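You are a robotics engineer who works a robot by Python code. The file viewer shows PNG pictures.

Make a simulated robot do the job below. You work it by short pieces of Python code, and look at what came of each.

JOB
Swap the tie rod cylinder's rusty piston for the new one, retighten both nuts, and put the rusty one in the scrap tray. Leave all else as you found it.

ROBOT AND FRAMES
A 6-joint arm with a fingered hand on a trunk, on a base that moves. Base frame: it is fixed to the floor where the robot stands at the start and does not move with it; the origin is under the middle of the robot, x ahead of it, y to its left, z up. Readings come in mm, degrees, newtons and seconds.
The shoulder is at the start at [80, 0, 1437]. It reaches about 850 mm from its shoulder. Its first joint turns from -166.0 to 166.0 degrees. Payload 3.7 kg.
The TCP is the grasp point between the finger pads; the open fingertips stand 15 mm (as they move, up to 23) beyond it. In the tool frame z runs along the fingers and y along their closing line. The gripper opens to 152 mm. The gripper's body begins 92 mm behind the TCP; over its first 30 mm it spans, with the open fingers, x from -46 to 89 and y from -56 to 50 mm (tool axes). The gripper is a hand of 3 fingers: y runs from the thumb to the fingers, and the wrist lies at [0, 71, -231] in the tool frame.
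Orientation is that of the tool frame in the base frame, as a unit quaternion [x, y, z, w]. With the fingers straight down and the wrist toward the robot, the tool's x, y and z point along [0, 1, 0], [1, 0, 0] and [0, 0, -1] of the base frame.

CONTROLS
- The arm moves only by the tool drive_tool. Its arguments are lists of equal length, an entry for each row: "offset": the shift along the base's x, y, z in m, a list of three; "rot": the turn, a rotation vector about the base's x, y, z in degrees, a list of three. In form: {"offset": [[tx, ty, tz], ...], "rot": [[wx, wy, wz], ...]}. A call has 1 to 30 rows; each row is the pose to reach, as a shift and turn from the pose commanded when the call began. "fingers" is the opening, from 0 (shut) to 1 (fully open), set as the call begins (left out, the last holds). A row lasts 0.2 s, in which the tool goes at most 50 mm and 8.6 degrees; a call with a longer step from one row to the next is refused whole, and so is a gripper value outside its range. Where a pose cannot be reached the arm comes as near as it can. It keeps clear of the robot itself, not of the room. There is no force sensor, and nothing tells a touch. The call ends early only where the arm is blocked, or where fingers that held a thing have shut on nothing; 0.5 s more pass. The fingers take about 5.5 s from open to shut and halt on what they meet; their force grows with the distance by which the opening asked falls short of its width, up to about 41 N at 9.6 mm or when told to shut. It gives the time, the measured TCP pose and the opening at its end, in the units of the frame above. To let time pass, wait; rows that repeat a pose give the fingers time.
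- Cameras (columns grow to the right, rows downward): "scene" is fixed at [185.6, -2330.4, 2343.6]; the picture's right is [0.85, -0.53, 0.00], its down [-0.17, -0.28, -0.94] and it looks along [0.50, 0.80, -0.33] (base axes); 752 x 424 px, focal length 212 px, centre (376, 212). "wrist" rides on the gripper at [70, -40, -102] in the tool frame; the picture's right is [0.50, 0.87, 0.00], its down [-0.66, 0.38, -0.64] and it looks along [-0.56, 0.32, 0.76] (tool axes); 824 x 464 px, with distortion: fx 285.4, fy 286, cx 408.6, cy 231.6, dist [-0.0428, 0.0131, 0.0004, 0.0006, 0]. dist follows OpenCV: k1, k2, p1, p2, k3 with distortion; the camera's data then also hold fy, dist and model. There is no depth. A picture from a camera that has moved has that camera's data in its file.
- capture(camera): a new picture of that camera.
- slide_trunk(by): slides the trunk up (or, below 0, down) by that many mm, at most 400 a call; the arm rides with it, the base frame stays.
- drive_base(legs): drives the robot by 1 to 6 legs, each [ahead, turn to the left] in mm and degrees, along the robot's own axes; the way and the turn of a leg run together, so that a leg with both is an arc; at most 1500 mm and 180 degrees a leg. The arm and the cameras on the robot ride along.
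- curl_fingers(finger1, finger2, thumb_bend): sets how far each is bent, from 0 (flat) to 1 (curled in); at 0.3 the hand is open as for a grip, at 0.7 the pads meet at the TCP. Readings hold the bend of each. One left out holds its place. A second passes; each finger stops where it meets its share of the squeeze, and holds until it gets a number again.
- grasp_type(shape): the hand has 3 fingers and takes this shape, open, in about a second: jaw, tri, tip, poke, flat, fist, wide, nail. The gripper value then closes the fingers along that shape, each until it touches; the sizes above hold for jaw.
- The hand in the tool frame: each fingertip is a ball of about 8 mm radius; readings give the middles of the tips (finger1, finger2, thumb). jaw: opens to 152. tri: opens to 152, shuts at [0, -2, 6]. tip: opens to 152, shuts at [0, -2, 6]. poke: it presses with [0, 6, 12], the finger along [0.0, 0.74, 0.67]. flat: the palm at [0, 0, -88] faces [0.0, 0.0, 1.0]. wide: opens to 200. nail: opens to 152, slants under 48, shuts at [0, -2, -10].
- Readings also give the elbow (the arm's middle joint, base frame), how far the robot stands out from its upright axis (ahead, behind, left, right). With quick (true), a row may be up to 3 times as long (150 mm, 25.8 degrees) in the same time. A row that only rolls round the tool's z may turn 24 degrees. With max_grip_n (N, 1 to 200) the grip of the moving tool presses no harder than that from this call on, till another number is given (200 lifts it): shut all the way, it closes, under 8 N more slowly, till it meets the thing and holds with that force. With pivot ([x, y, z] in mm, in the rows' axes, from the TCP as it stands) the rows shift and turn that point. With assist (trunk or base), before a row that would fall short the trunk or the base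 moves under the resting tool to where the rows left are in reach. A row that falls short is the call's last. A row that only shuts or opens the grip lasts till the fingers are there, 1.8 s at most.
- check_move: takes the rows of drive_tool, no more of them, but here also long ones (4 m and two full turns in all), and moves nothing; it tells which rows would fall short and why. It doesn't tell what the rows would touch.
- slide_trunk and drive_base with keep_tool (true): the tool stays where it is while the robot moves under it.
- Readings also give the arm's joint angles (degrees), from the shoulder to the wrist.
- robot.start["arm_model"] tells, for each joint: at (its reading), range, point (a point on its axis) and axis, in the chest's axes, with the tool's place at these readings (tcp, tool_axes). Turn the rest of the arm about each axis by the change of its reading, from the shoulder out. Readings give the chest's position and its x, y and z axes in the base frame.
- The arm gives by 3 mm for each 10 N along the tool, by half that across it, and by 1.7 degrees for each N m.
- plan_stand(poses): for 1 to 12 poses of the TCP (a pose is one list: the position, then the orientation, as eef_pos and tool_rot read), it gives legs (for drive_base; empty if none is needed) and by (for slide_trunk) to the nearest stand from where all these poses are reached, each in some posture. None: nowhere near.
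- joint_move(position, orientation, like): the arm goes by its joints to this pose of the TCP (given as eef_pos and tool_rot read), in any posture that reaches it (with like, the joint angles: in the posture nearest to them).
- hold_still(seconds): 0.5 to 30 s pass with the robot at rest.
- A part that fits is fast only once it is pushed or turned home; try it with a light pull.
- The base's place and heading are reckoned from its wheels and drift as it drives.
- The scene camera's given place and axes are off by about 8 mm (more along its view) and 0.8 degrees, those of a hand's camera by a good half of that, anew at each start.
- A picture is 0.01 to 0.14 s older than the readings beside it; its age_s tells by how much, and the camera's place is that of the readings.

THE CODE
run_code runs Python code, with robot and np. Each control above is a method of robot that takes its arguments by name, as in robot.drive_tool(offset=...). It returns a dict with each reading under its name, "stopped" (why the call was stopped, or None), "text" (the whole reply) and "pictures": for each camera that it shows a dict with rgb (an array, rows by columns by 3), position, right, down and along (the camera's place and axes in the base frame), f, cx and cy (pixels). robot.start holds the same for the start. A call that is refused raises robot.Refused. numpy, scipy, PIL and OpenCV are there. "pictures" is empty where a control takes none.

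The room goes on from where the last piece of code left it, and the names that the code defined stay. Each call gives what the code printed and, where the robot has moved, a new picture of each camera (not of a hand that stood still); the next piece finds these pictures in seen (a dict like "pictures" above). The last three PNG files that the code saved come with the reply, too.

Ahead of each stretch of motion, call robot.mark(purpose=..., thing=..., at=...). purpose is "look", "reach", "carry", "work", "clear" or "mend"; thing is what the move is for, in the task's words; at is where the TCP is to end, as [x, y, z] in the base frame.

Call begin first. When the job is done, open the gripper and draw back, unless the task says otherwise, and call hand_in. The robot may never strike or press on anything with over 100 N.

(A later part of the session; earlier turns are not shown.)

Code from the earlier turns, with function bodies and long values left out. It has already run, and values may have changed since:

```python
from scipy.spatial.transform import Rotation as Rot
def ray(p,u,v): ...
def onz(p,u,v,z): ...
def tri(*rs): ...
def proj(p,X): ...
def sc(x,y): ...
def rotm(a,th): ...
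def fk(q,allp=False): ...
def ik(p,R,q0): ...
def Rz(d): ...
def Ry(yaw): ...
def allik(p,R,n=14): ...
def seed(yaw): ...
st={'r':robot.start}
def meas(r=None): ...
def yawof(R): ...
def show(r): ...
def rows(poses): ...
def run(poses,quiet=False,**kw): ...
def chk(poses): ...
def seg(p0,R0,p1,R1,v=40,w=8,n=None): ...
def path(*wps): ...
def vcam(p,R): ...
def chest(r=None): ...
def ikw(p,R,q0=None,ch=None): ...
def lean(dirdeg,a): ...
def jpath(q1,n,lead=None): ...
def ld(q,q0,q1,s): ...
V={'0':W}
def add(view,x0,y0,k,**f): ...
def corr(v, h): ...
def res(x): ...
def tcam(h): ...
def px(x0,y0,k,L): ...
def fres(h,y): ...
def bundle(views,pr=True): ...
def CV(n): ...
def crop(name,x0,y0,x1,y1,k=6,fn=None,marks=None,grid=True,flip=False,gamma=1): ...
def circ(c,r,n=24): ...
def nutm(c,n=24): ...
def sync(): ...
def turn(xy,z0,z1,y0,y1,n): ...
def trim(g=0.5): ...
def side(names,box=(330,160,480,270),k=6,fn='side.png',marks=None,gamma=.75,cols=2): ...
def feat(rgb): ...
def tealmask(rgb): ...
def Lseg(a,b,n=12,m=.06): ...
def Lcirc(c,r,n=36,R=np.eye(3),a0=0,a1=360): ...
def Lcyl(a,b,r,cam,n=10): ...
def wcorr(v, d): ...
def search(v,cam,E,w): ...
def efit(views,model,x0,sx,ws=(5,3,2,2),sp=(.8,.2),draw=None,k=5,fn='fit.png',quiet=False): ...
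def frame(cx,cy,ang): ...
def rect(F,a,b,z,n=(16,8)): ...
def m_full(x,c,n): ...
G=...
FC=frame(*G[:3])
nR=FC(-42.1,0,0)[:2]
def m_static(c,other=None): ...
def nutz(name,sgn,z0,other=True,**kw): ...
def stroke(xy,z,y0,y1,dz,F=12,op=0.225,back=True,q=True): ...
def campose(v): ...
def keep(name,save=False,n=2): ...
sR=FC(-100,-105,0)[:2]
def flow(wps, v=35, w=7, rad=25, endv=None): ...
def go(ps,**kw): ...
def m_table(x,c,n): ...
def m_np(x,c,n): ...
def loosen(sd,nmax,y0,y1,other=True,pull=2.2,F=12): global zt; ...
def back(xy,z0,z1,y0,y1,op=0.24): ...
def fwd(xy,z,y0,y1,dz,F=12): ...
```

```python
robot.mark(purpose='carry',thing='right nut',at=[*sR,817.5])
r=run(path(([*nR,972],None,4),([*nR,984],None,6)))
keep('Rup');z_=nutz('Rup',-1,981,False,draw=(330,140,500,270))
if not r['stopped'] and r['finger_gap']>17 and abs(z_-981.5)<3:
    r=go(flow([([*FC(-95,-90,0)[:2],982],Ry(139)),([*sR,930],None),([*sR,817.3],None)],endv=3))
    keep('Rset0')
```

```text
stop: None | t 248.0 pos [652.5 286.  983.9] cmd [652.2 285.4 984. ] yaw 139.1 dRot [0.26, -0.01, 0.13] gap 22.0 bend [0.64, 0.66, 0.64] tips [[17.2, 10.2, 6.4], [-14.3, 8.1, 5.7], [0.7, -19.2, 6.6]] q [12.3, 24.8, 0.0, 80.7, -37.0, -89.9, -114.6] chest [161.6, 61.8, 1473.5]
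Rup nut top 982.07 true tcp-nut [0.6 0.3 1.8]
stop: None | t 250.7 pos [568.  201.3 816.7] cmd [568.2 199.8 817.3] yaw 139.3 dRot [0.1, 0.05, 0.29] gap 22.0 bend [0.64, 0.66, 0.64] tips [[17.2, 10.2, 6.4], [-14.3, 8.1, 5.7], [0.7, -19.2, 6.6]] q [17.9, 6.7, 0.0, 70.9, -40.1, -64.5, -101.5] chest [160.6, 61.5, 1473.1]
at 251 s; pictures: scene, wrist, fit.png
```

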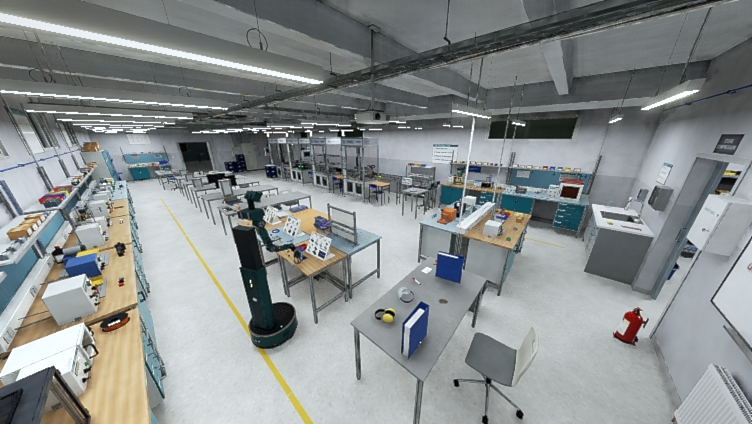

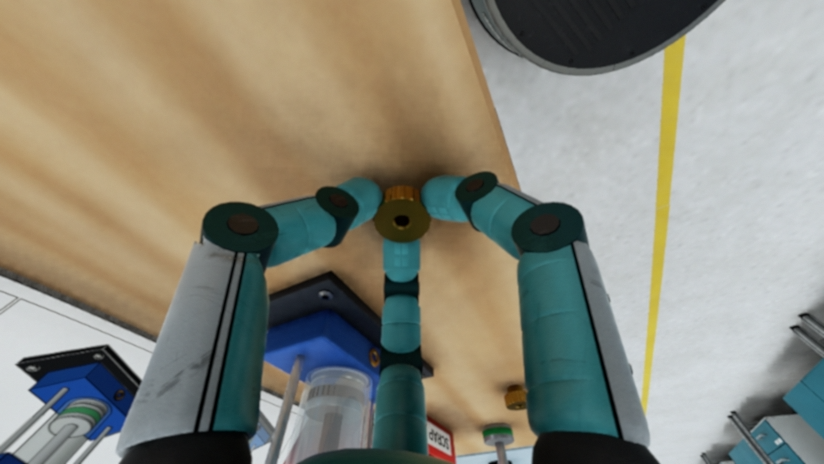

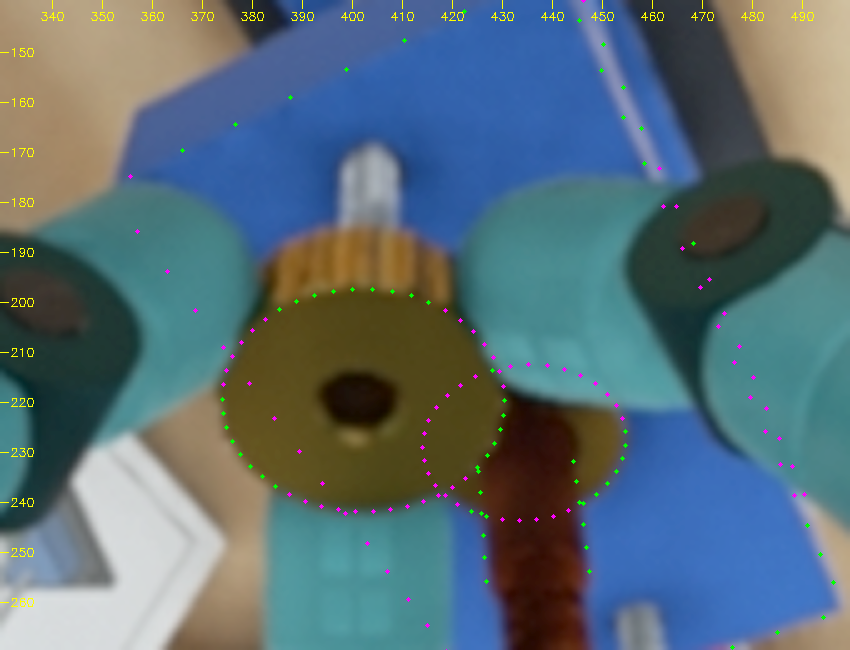

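```python
robot.mark(purpose='clear',thing='right nut',at=[*sR,845])
r=run([([*sR,817.4],Ry(139)),([*sR,817.7],Ry(139)),([*sR,819],Ry(139)),([*sR,827],Ry(139)),([*sR,845],Ry(139))],fingers=0.27)
keep('Rset1')
YC=G[2];gC=FC(-20.4,0,0)[:2]
robot.mark(purpose='reach',thing='top cap',at=[*gC,936])
r=go(flow([([*FC(-100,-105,0)[:2],960],Ry(130)),([*FC(-75,-72,0)[:2],1006],Ry(120)),([*gC,1006],Ry(YC)),([*gC,972],None)],rad=25),fingers=0.56)
keep('C0')
xR,_=efit(['Rset1'],lambda x,c,n:Lcirc(x,12.76,48),[*sR,815],[4,4,1])
def m_base(c,zb=829,zp=805.3,pa=76,pb=44):
    return rect(FC,pa,pb,zp)+rect(FC,54,28,zb)
_,c0=efit(['C0'],lambda x,c,n:np.vstack(m_static(c)),[0],[1],draw=(250,40,570,300),k=4)
print(c0[0]['pose'][0]-st['p'],np.degrees(Rot.from_matrix(c0[0]['pose'][1]@st['R'].T).as_rotvec()))
```

```text
stop: None | t 253.0 pos [567.3 202.  845.1] cmd [568.2 199.8 845. ] yaw 139.3 dRot [0.0, 0.0, 0.29] gap 40.8 bend [0.59, 0.59, 0.59] tips [[24.9, 13.4, 6.0], [-25.5, 14.9, 5.9], [0.0, -29.0, 6.5]] q [17.6, 5.3, 0.0, 78.9, -38.4, -69.8, -105.8] chest [160.8, 61.5, 1473.0]
stop: None | t 255.5 pos [645.6 308.3 972.3] cmd [645.9 306.2 972. ] yaw 106.9 dRot [0.21, 0.15, 0.23] gap 84.3 bend [0.48, 0.48, 0.48] tips [[43.4, 25.3, 5.2], [-44.2, 25.1, 6.1], [0.2, -51.0, 6.1]] q [9.4, 33.5, 0.0, 63.1, -39.8, -105.2, -82.2] chest [161.0, 61.5, 1473.1]
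fit [567.81, 199.85, 815.2] +- [0.8, 0.85, 0.7] n 48 med 0.21 cam [[0.02, -0.0, -0.13, 0.02, 0.02, 0.0]]
fit [0.0] +- [1.0] n 102 med 0.23 cam [[0.27, -1.1, -0.26, -0.28, -0.05, 0.07]]
[-0.3  0.5  0.8] [-0.2  0.1  0.2]
at 255 s; pictures: scene, wrist, fit.png
```

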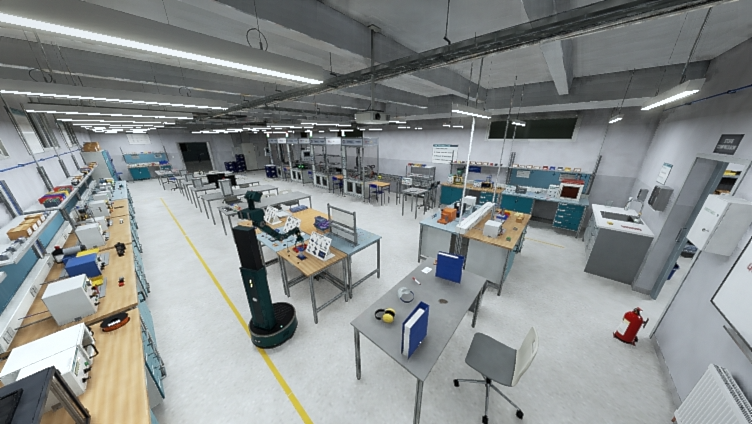

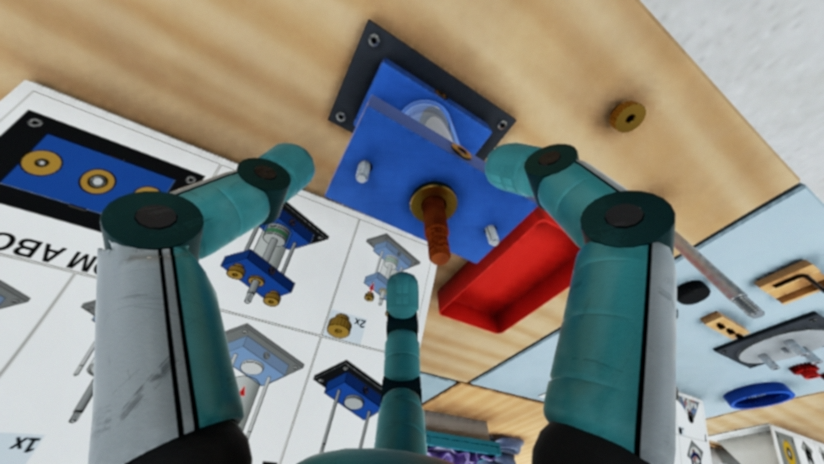

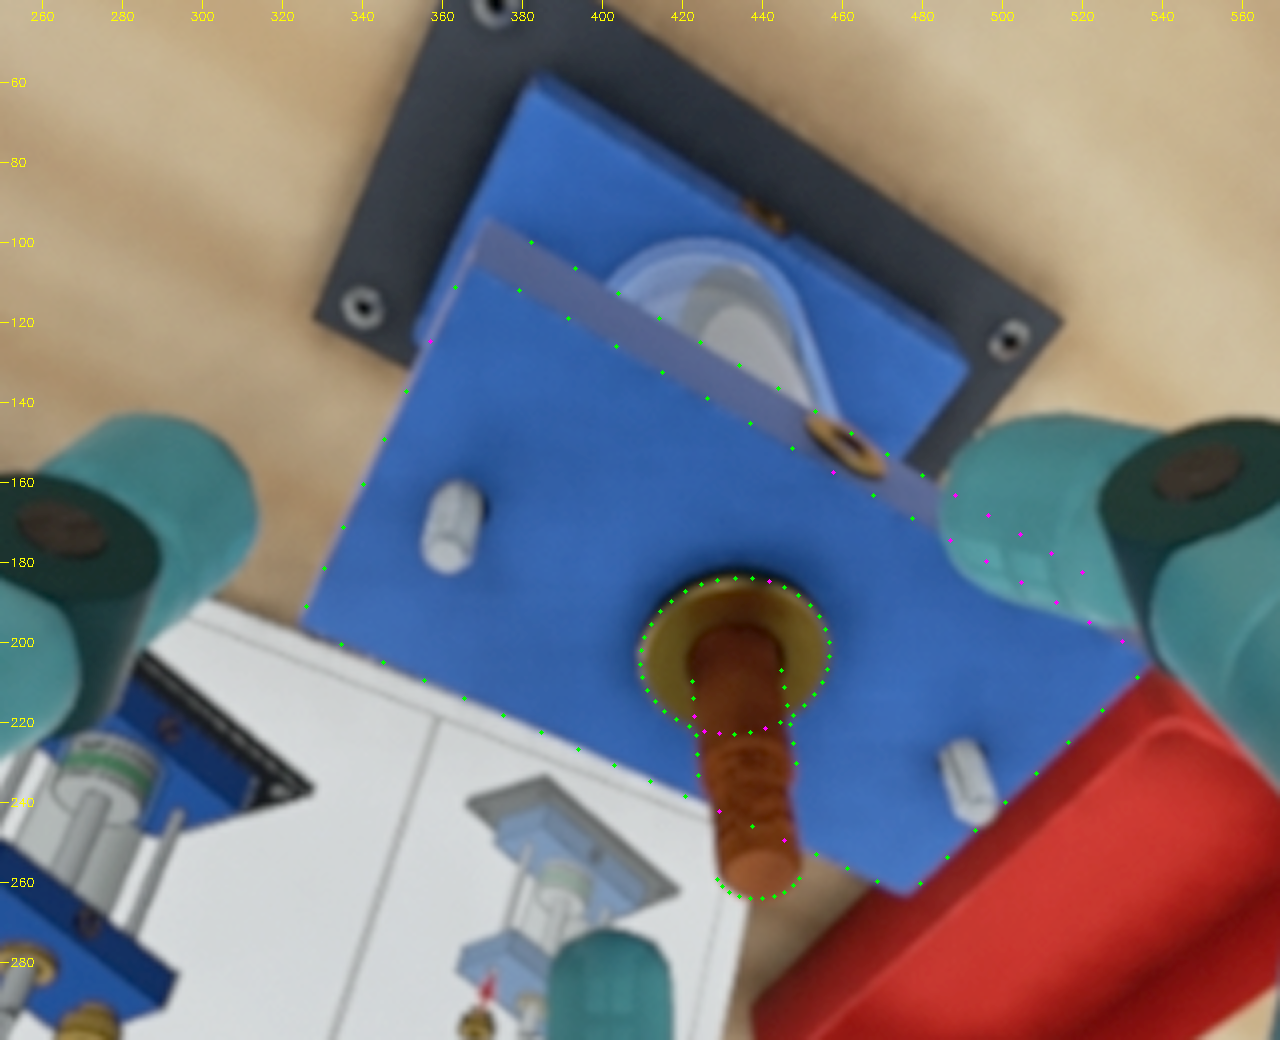

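```python
for z in (1005,1010,1015,1020,1025): print(z,ikw([*gC,z],Ry(YC)))
st['p']=st['p']+np.array([-.1,.4,.4]);st['R']=Rz(.25)@st['R']
r=go(path(([*gC,948],Ry(YC),13),([*gC,935.3],None,7)),fingers=0.52)
keep('C1')
_,c1=efit(['C1'],lambda x,c,n:np.vstack(m_static(c)),[0],[1])
def dpose(c): print('true-cmd',(c['pose'][0]-st['p']).round(2).tolist(),np.degrees(Rot.from_matrix(c['pose'][1]@st['R'].T).as_rotvec()).round(2).tolist())
dpose(c1[0])
r=run([([*gC,935.3],Ry(YC))],fingers=0.0,max_grip_n=18)
keep('C2')
_,c2=efit(['C1','C2'],lambda x,c,n:np.vstack(m_static(c)),[0],[1],draw=(270,60,590,340),k=3)
dpose(c2[1])
```

```text
1005 (array([   9.4,   33.6,    0. ,   69.9,  -41.3, -110.5,  -86.7]), np.float64(1.312188702030359e-13))
1010 (array([   9.4,   33.7,    0. ,   70.8,  -41.6, -111.3,  -87.4]), np.float64(8.68751741276356e-14))
1015 (array([   9.4,   33.9,    0. ,   71.6,  -41.8, -112. ,  -88.1]), np.float64(6.400862613418535e-14))
1020 (array([   9.4,   34. ,    0. ,   72.5,  -42.1, -112.7,  -88.8]), np.float64(2.5489796472297937e-13))
1025 (array([   9.4,   34.2,    0. ,   73.3,  -42.4, -113.4,  -89.5]), np.float64(1.5883809027320877e-13))
stop: None | t 256.5 pos [645.9 307.3 934.2] cmd [645.9 306.2 935.3] yaw 107.0 dRot [0.21, 0.15, 0.34] gap 78.9 bend [0.49, 0.49, 0.49] tips [[41.7, 23.5, 6.2], [-40.7, 23.6, 6.2], [0.3, -47.3, 5.8]] q [9.5, 34.1, 0.0, 53.6, -38.6, -98.2, -76.6] chest [161.0, 61.4, 1473.0]
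fit [0.0] +- [1.0] n 108 med 0.20 cam [[-0.26, 0.04, -0.37, -0.09, -0.25, 0.13]]
true-cmd [-0.59, -0.55, -1.02] [0.0, 0.05, 0.4]
stop: None | t 258.0 pos [645.6 305.8 935.6] cmd [645.9 306.2 935.3] yaw 106.9 dRot [0.21, 0.15, 0.23] gap 60.9 bend [0.54, 0.55, 0.54] tips [[33.6, 18.5, 6.6], [-32.9, 19.4, 6.1], [0.4, -37.6, 6.5]] q [9.5, 34.2, 0.0, 53.4, -38.6, -98.1, -76.5] chest [162.2, 60.5, 1473.6]
fit [0.0] +- [1.0] n 204 med 0.23 cam [[-0.26, 0.04, -0.37, -0.09, -0.25, 0.13], [1.22, -1.17, -1.35, -0.15, -0.16, 0.15]]
true-cmd [0.41, -1.55, -1.56] [0.13, 0.09, 0.42]
at 258 s; pictures: scene, wrist, fit.png
```

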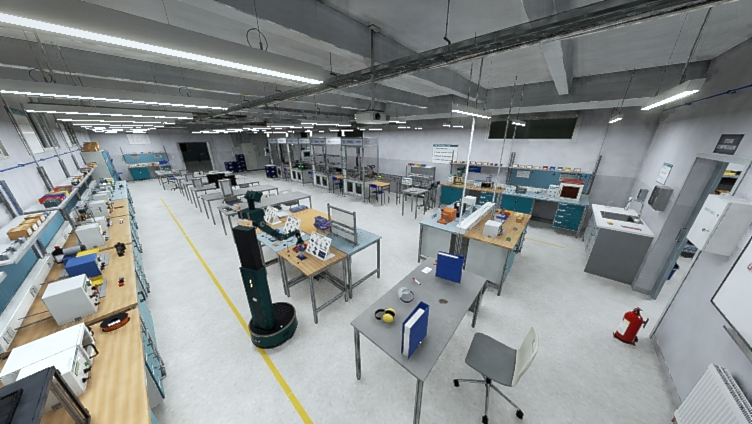

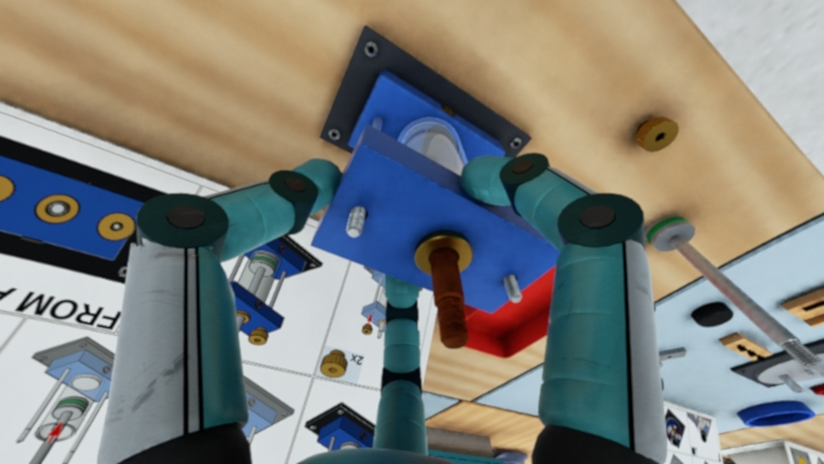

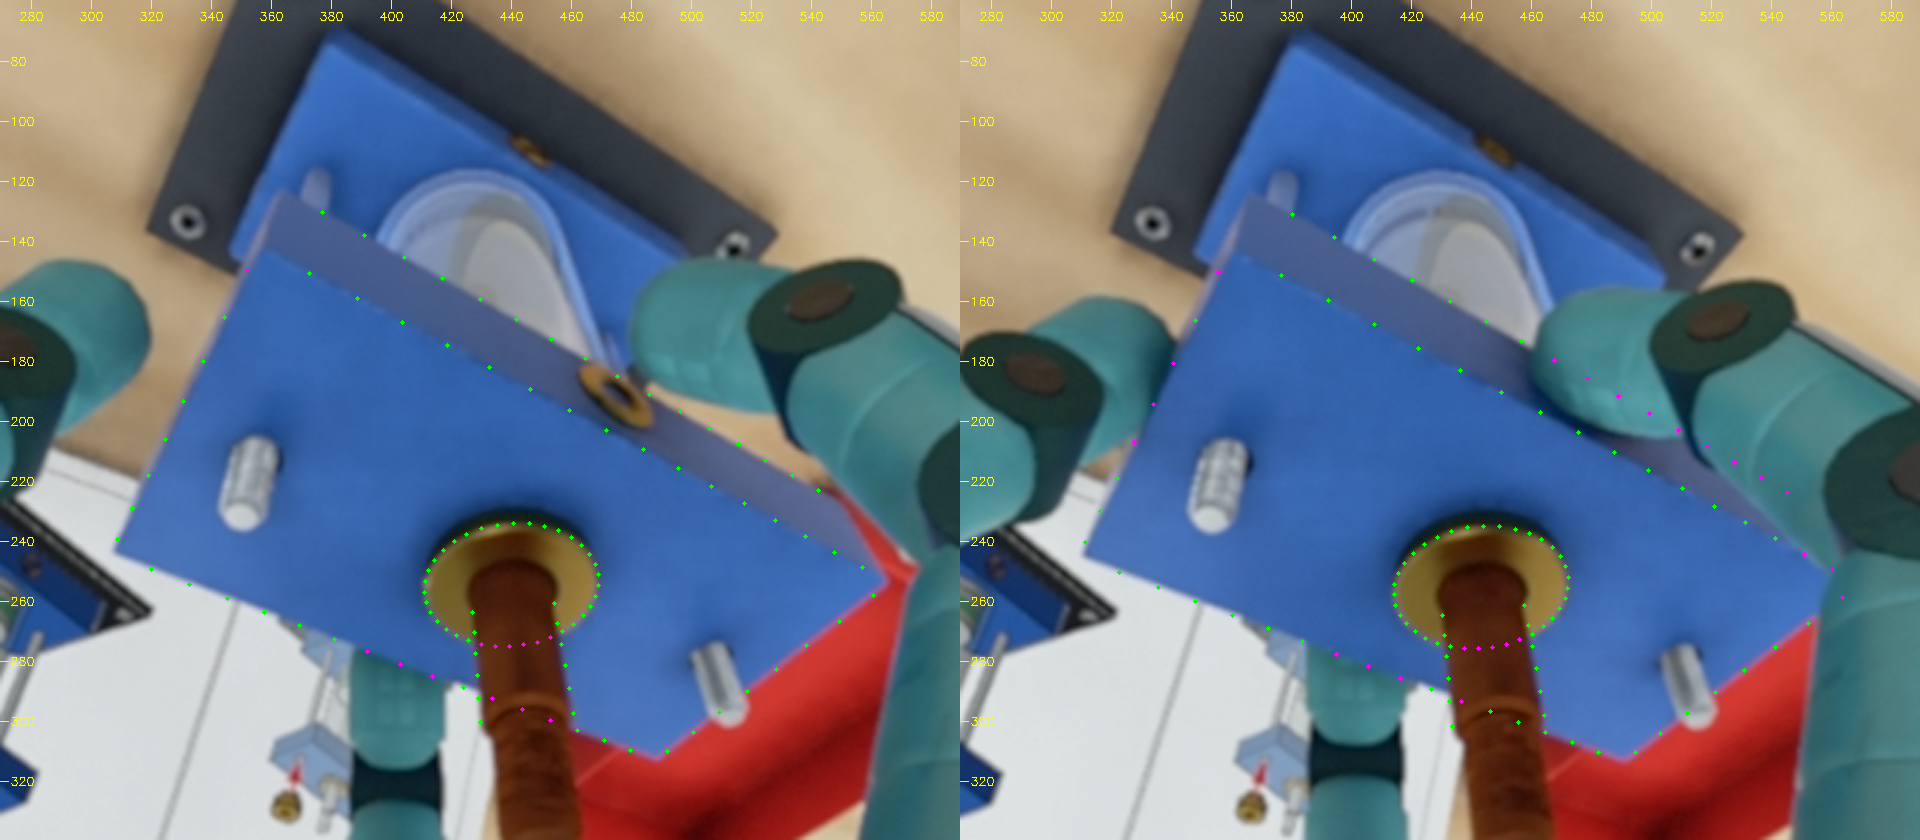

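```python
sC=FC(-225,-60,0)[:2]
robot.mark(purpose='carry',thing='top cap',at=[*sC,815])
r=run(path(([*gC,941],None,3),([*gC,958],None,6)))
keep('C3')
side(['C2','C3'],box=(270,10,590,360),k=3)
```

```text
stop: None | t 259.4 pos [646.9 305.8 955.3] cmd [645.9 306.2 958. ] yaw 107.0 dRot [-0.13, 0.1, 0.34] gap 60.7 bend [0.54, 0.55, 0.54] tips [[33.6, 18.5, 6.6], [-32.9, 19.4, 6.1], [0.4, -37.6, 6.5]] q [9.5, 33.6, 0.0, 59.1, -39.4, -102.1, -79.8] chest [162.3, 60.7, 1473.6]
at 259 s; pictures: scene, wrist, side.png
```

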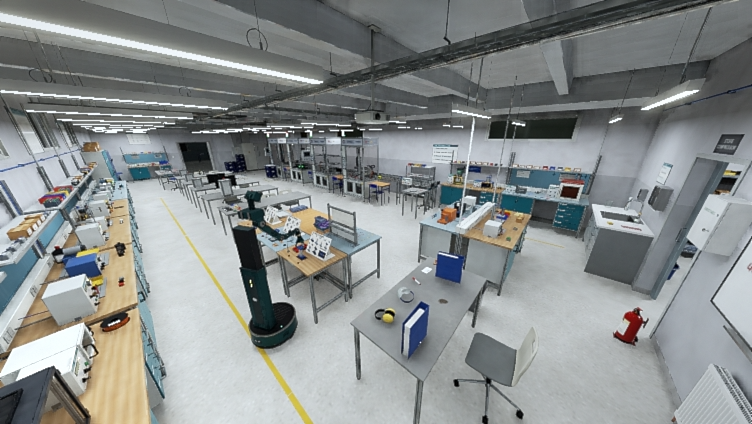

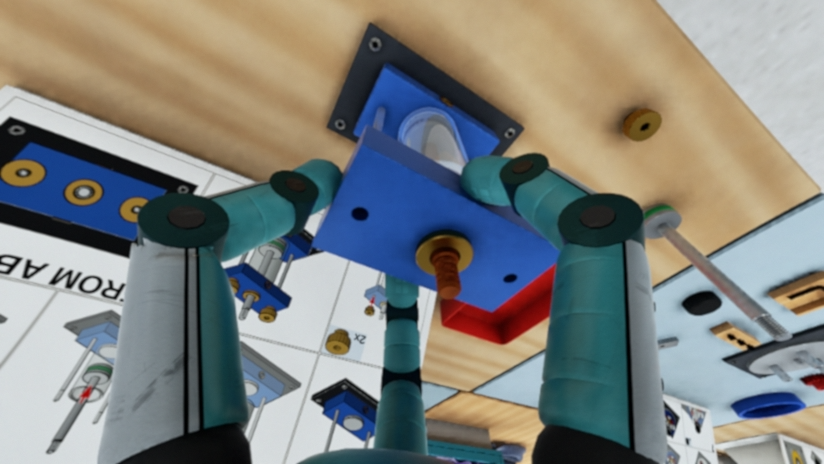

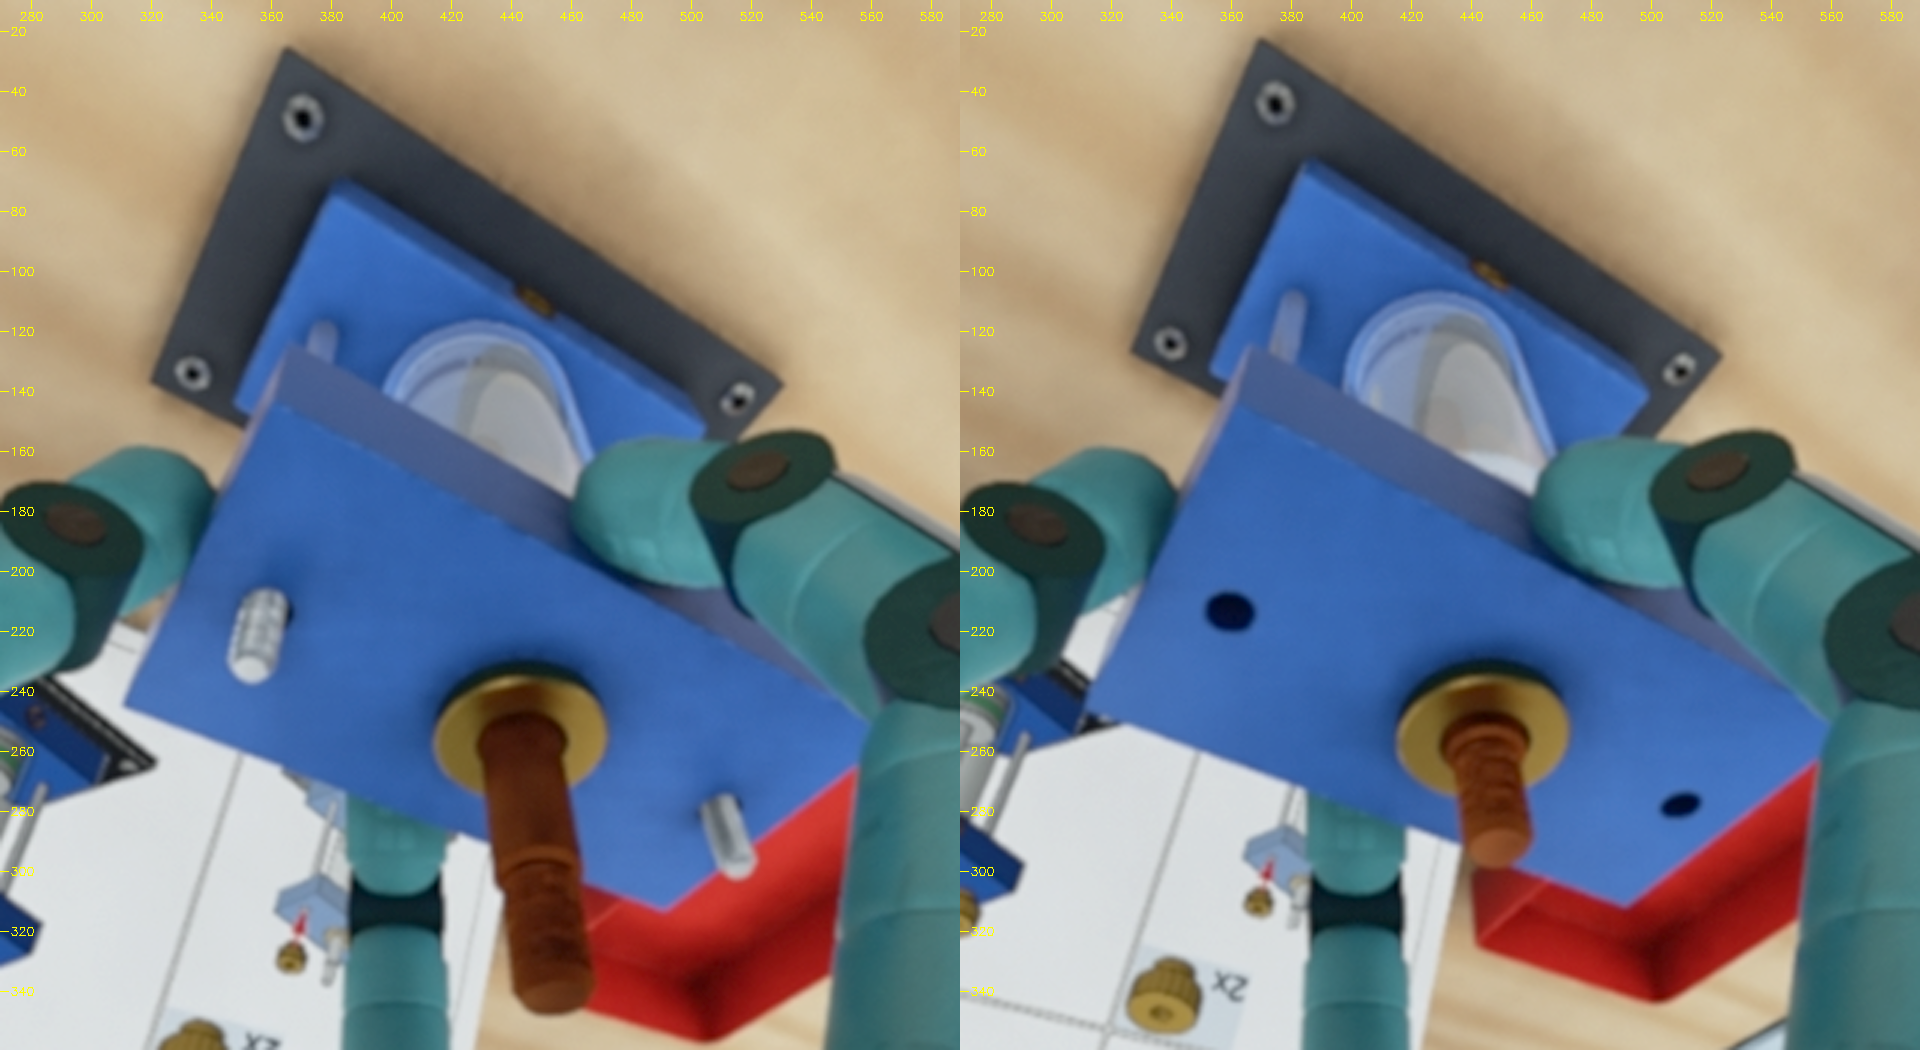

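```python
r=go(path(([*gC,978],None,10),([*gC,1018],None,14)))
keep('C4')
side(['C3','C4'],box=(270,10,590,360),k=3)
def m_b(x,c,n):
    zb,zp,pa,pb=x
    E=[Lseg(FC(-pa,-pb,zp),FC(-pa,pb,zp),12),Lseg(FC(pa,-pb,zp),FC(pa,-20,zp),5),Lseg(FC(-pa,-pb,797.3),FC(pa,-pb,797.3),16),Lseg(FC(-54,-28,zb),FC(54,-28,zb),14),Lseg(FC(54,-28,zb),FC(54,0,zb),5)]
    return np.vstack(E+m_static(c))
xb,cb=efit(['3','R_pre','R0','C0','C1'],m_b,[829,805.3,76,44],[3,3,3,3])
print(ikw([*sC,814],Ry(YC)))
```

```text
stop: None | t 260.8 pos [ 646.7  307.8 1016.9] cmd [ 645.9  306.2 1018. ] yaw 107.0 dRot [-0.02, 0.11, 0.34] gap 59.5 bend [0.54, 0.55, 0.55] tips [[33.6, 18.5, 6.6], [-32.9, 19.4, 6.1], [-0.4, -34.3, 5.4]] q [9.4, 34.1, 0.0, 71.7, -41.9, -112.1, -88.6] chest [160.9, 62.1, 1474.6]
fit [828.31, 804.77, 76.38, 43.28] +- [0.38, 0.82, 0.23, 0.12] n 682 med 0.19 cam [[0.17, 0.42, -0.08, -0.16, 0.12, -0.08], [-0.44, 0.44, 0.29, -0.01, 0.04, -0.07], [0.43, -0.51, -0.45, 0.08, 0.1, -0.12], [0.37, -1.17, -0.3, -0.09, 0.22, 0.1], [-0.31, 0.06, -0.45, -0.1, 0.03, 0.08]]
(array([ 35.7,  27.1,   0. ,  38. , -44.4, -64.7, -80.7]), np.float64(4.1464672812186554e-13))
at 261 s; pictures: scene, wrist, side.png
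```

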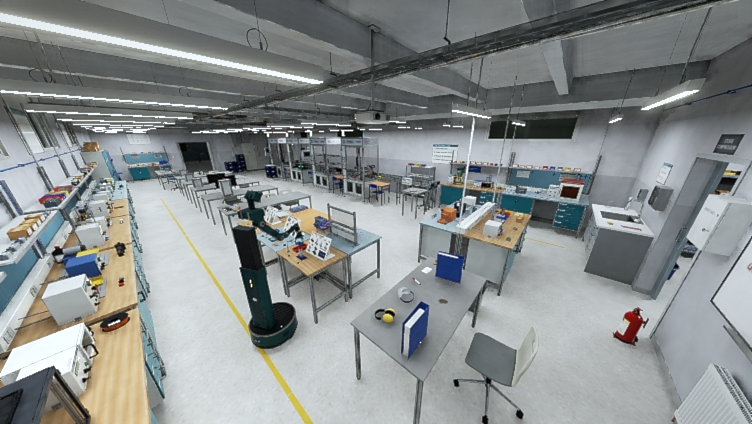

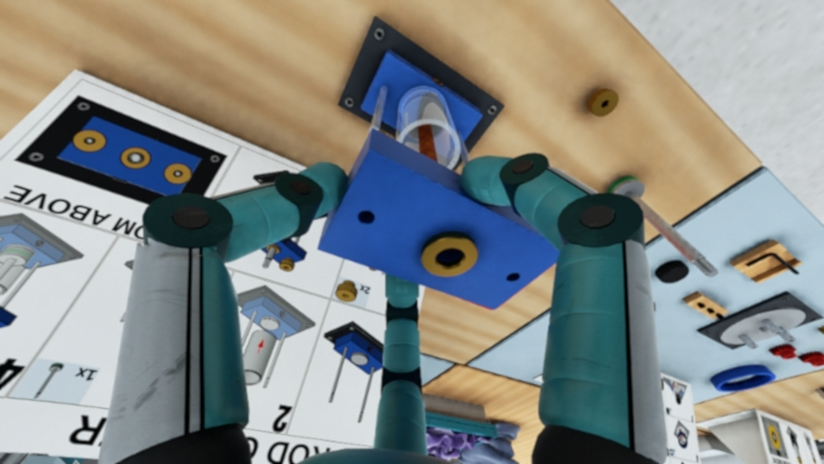

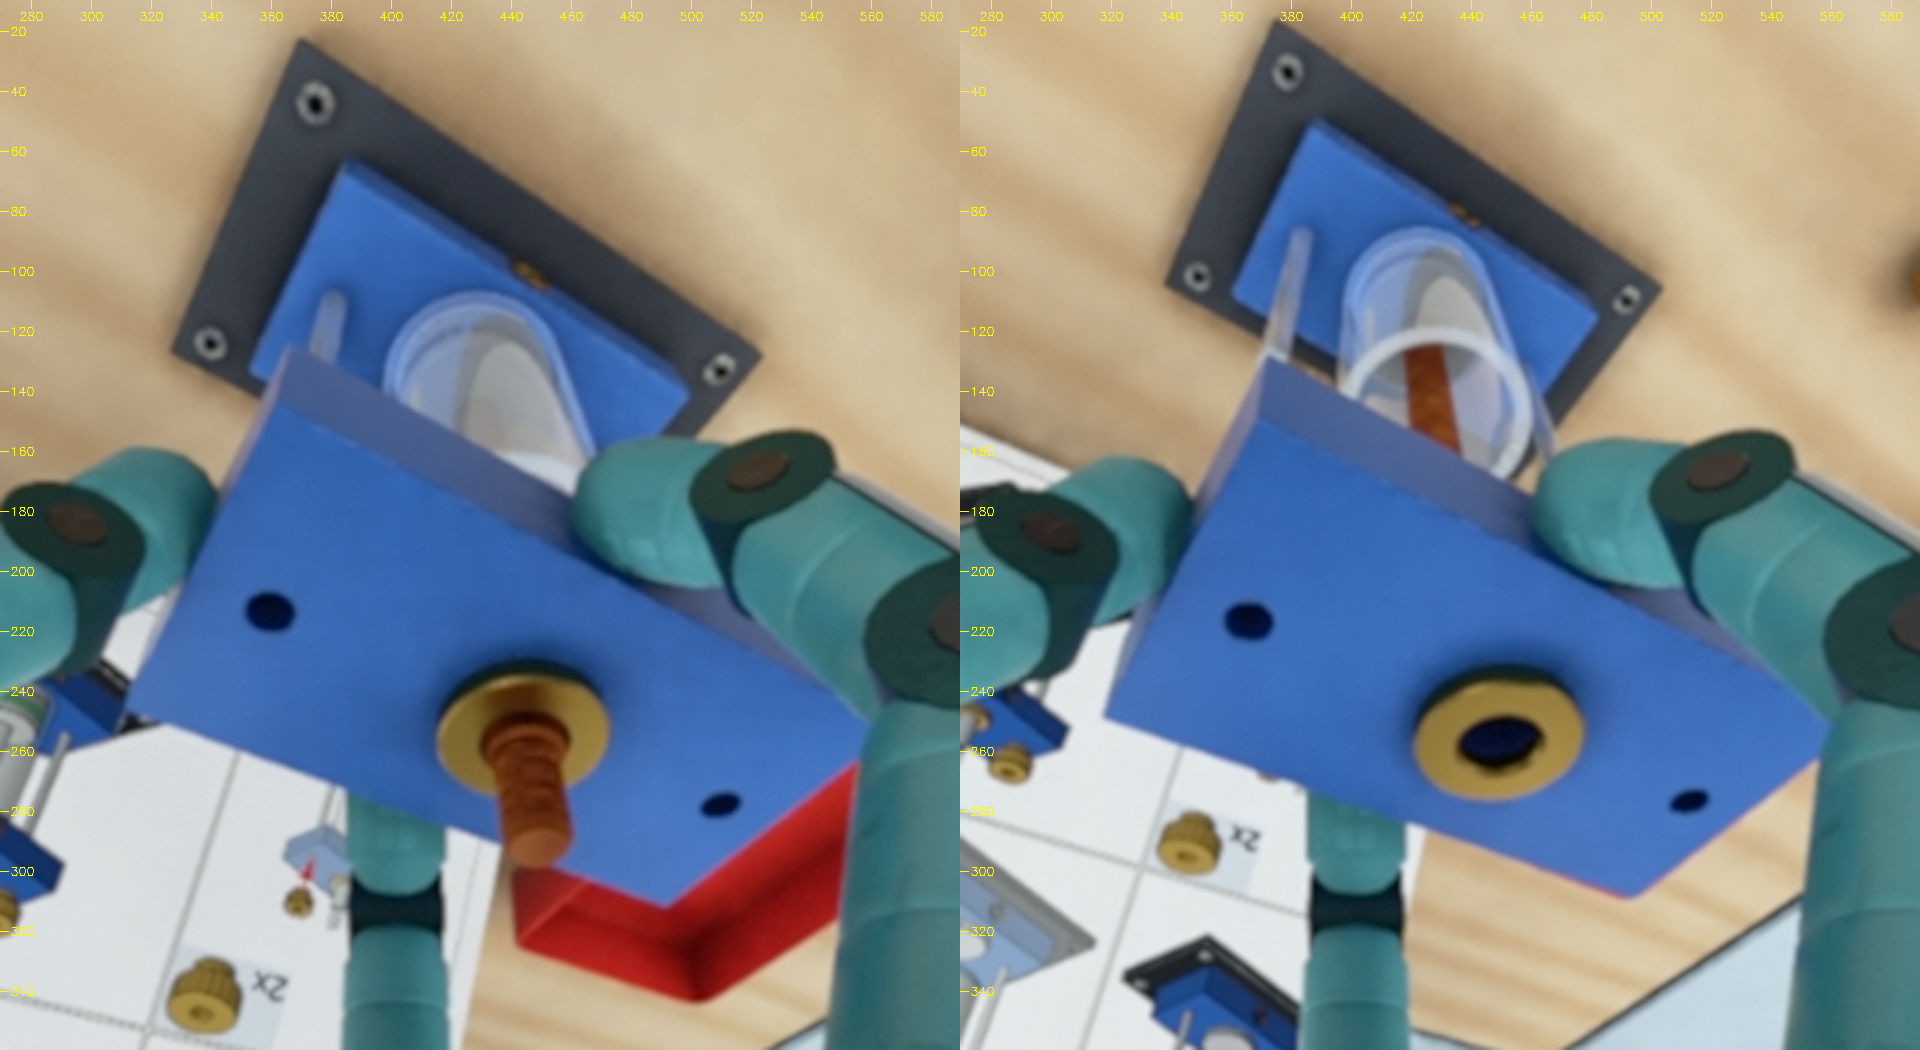

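```python
AX=FC(1,0,0)-FC(0,0,0);BX=FC(0,1,0)-FC(0,0,0);ZX=np.array([0,0,1.])
def capF(x):
    # x: a,b,z of the top face's centre; turns about a,b,z in degrees
    R=Rot.from_rotvec(np.radians(x[3]*AX+x[4]*BX+x[5]*ZX)).as_matrix();o=FC(*x[:3])
    return (lambda a,b,z:o+R@(a*AX+b*BX+z*ZX)),R
def m_cap(x,c,n,holes=True):
    F,R=capF(x)
    E=rect(F,54,28,0,(20,10))+[Lcirc(F(0,0,4.36),13,36,R),Lseg(F(-54,-28,-19.05),F(0,-28,-19.05),10)]
    if holes:E+=[Lcirc(F(s_*42.1,0,0),3.3,12,R) for s_ in(-1,1)]
    return np.vstack(E)
def ab(p): q=np.array(p)-FC(0,0,0);return np.array([q@AX,q@BX,q[2]])
def capfit(n,d=(21.5,0,4.8,0,0,0),**kw):
    t_=ab(V[n]['pose'][0]);x0=np.r_[t_+d[:3],d[3:]]
    x,_=efit([n],m_cap,x0,[5,5,5,6,6,4],ws=kw.pop('ws',(8,6,4,3,2,2)),sp=(.001,.001),quiet=True,**kw)
    print(n,'cap-tcp',(x[:3]-t_).round(2).tolist(),'rot a,b,z',x[3:].round(2).tolist());return x
for n in('C2','C3'): capfit(n)
x=capfit('C4',(25,0,4.5,0,-3,0),draw=(290,110,590,330),k=4)
```

```text
C2 cap-tcp [22.12, 0.26, 4.78] rot a,b,z [-0.1, 0.34, -0.16]
C3 cap-tcp [22.59, 0.21, 4.2] rot a,b,z [-0.02, -0.77, -0.06]
C4 cap-tcp [25.45, 0.12, 3.52] rot a,b,z [0.3, -2.53, -0.2]
at 261 s; pictures: fit.png
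```

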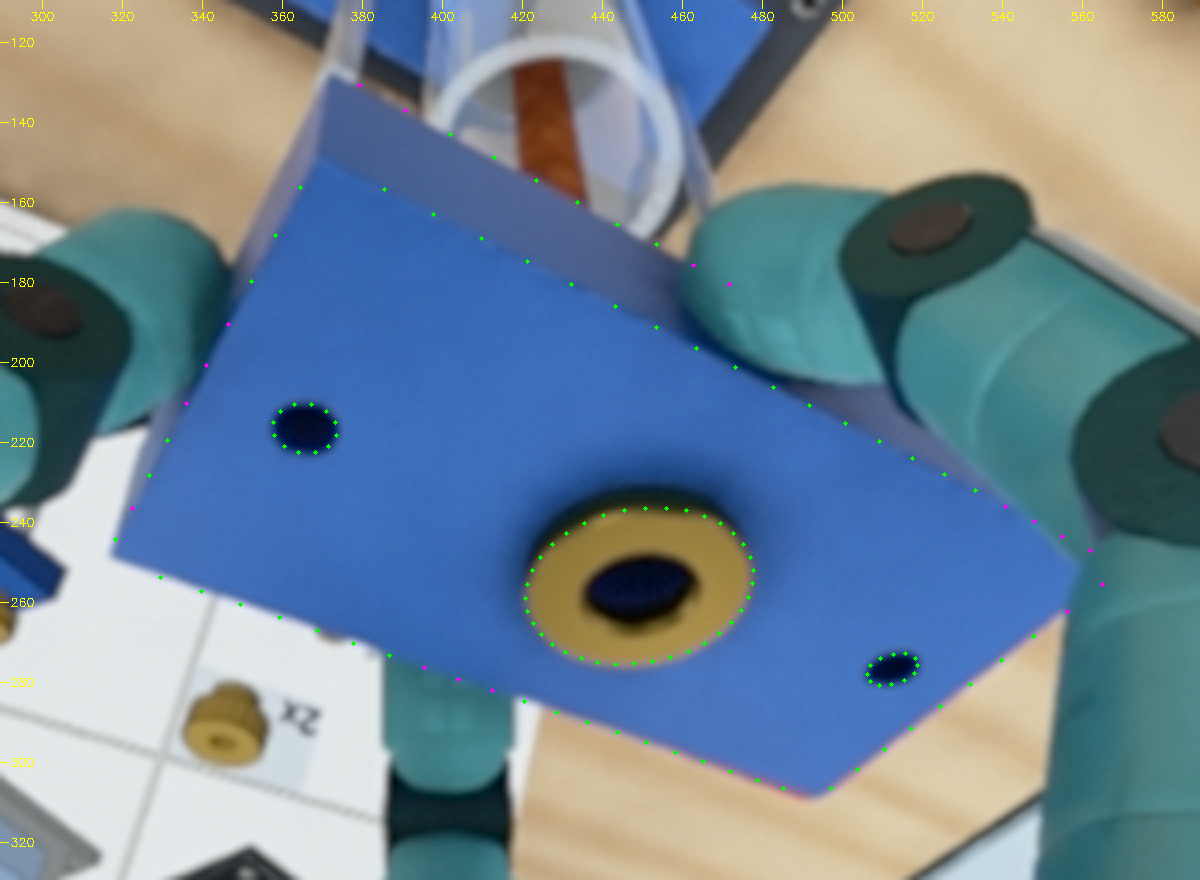

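```python
Rlev=Rot.from_rotvec(np.radians(2.3)*BX).as_matrix()@Ry(YC)
r=go(flow([([*FC(-190,-50,0)[:2],1016],Rlev),([*sC,950],None),([*sC,821],None)],v=28,rad=35,endv=5))
keep('C5');x=capfit('C5',(25.5,0,4.5,0,0,0),draw=(290,110,590,330),k=4)
```

```text
stop: None | t 264.3 pos [647.  94. 819.] cmd [647.2  93.  821. ] yaw 106.6 dRot [-0.1, -0.0, -0.11] gap 59.3 bend [0.54, 0.55, 0.55] tips [[33.6, 18.5, 6.6], [-32.9, 19.4, 6.1], [-0.4, -34.3, 5.4]] q [36.8, 25.6, 0.0, 43.1, -40.8, -66.5, -85.2] chest [160.9, 61.6, 1474.6]
C5 cap-tcp [25.15, 0.43, 4.62] rot a,b,z [0.48, -0.12, -0.58]
at 264 s; pictures: scene, wrist, fit.png
```

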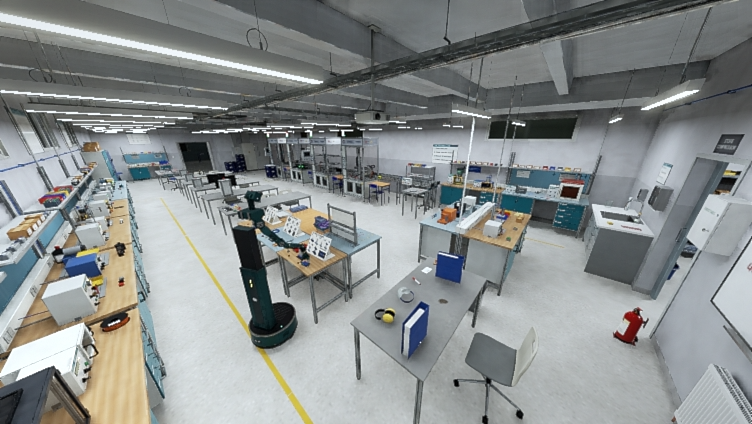

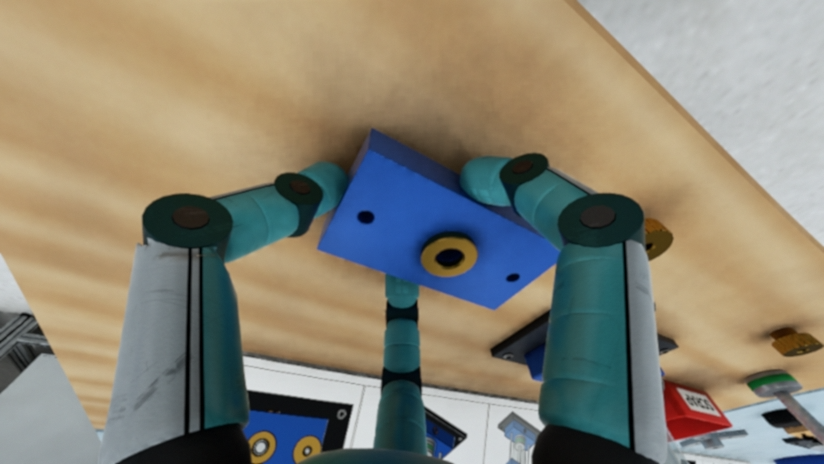

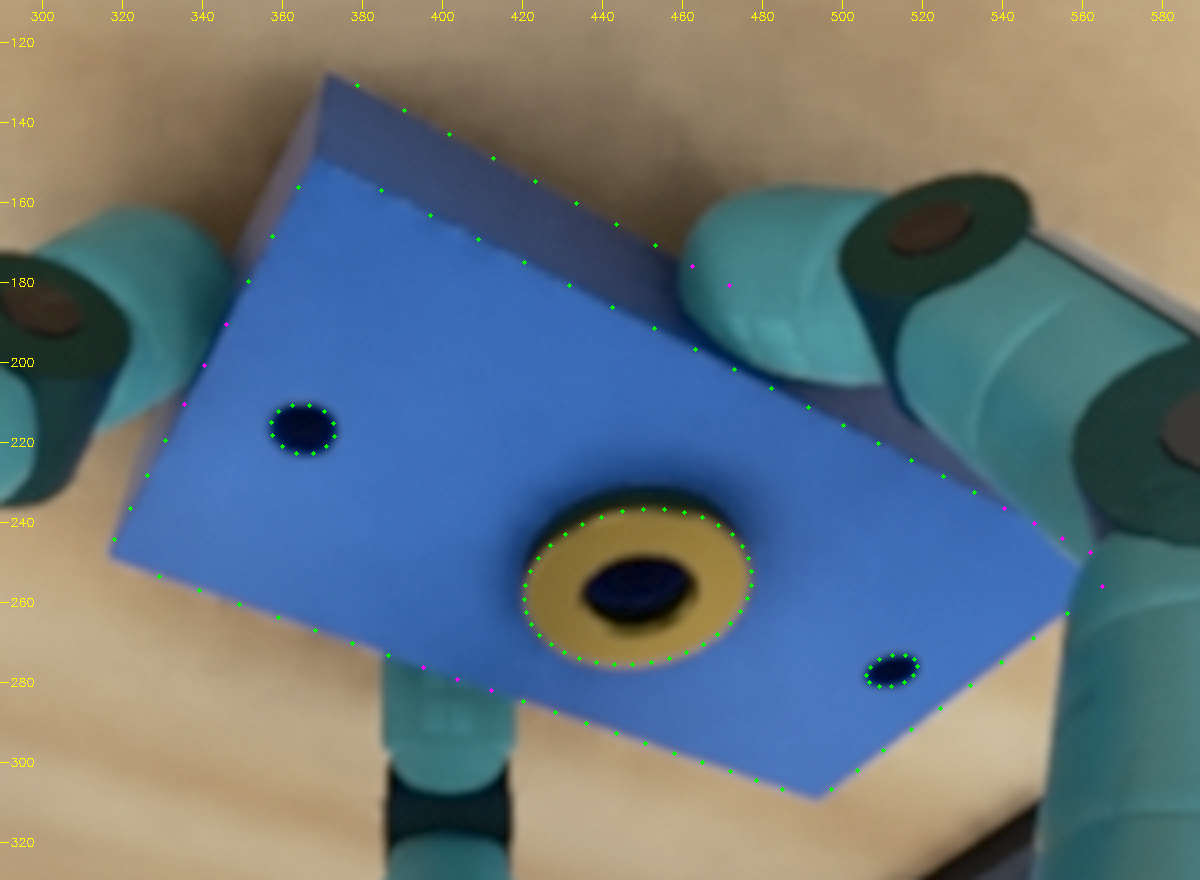

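```python
r=run(path(([*sC,814.5],None,3.3)))
keep('C6');x=capfit('C6',(25.5,0,4.5,0,0,0));print(x)
robot.mark(purpose='clear',thing='top cap',at=[*sC,850])
r=run([([*sC,z],Rlev) for z in (814.6,814.9,815.3,817,828,850)],fingers=0.52)
keep('C7');xC=capfit('C7',(25.5,0,-31,0,0,0),draw=(290,80,590,300),k=4);print(xC)
```

```text
stop: None | t 265.2 pos [645.8  94.  818.7] cmd [647.2  93.  814.5] yaw 106.7 dRot [0.03, -0.1, 0.0] gap 59.0 bend [0.54, 0.55, 0.55] tips [[33.4, 19.1, 4.5], [-33.3, 19.2, 4.7], [-0.4, -34.3, 5.4]] q [36.8, 26.5, 0.0, 40.9, -41.2, -65.4, -84.3] chest [160.5, 61.3, 1472.6]
C6 cap-tcp [25.09, 0.14, 5.51] rot a,b,z [0.43, 0.58, -0.52]
[-199.1  -59.   822.5    0.4    0.6   -0.5]
stop: None | t 267.7 pos [646.3  91.8 850.1] cmd [647.2  93.  850. ] yaw 106.6 dRot [0.14, -0.08, -0.11] gap 78.7 bend [0.49, 0.49, 0.5] tips [[41.5, 23.8, 7.5], [-40.8, 24.0, 5.6], [0.5, -47.6, 7.2]] q [37.0, 21.9, 0.0, 56.7, -38.5, -73.9, -92.1] chest [160.3, 61.9, 1474.0]
C7 cap-tcp [25.74, 2.43, -27.45] rot a,b,z [0.48, 0.09, -0.25]
[-199.6  -61.6  823.8    0.5    0.1   -0.3]
at 268 s; pictures: scene, wrist, fit.png
```

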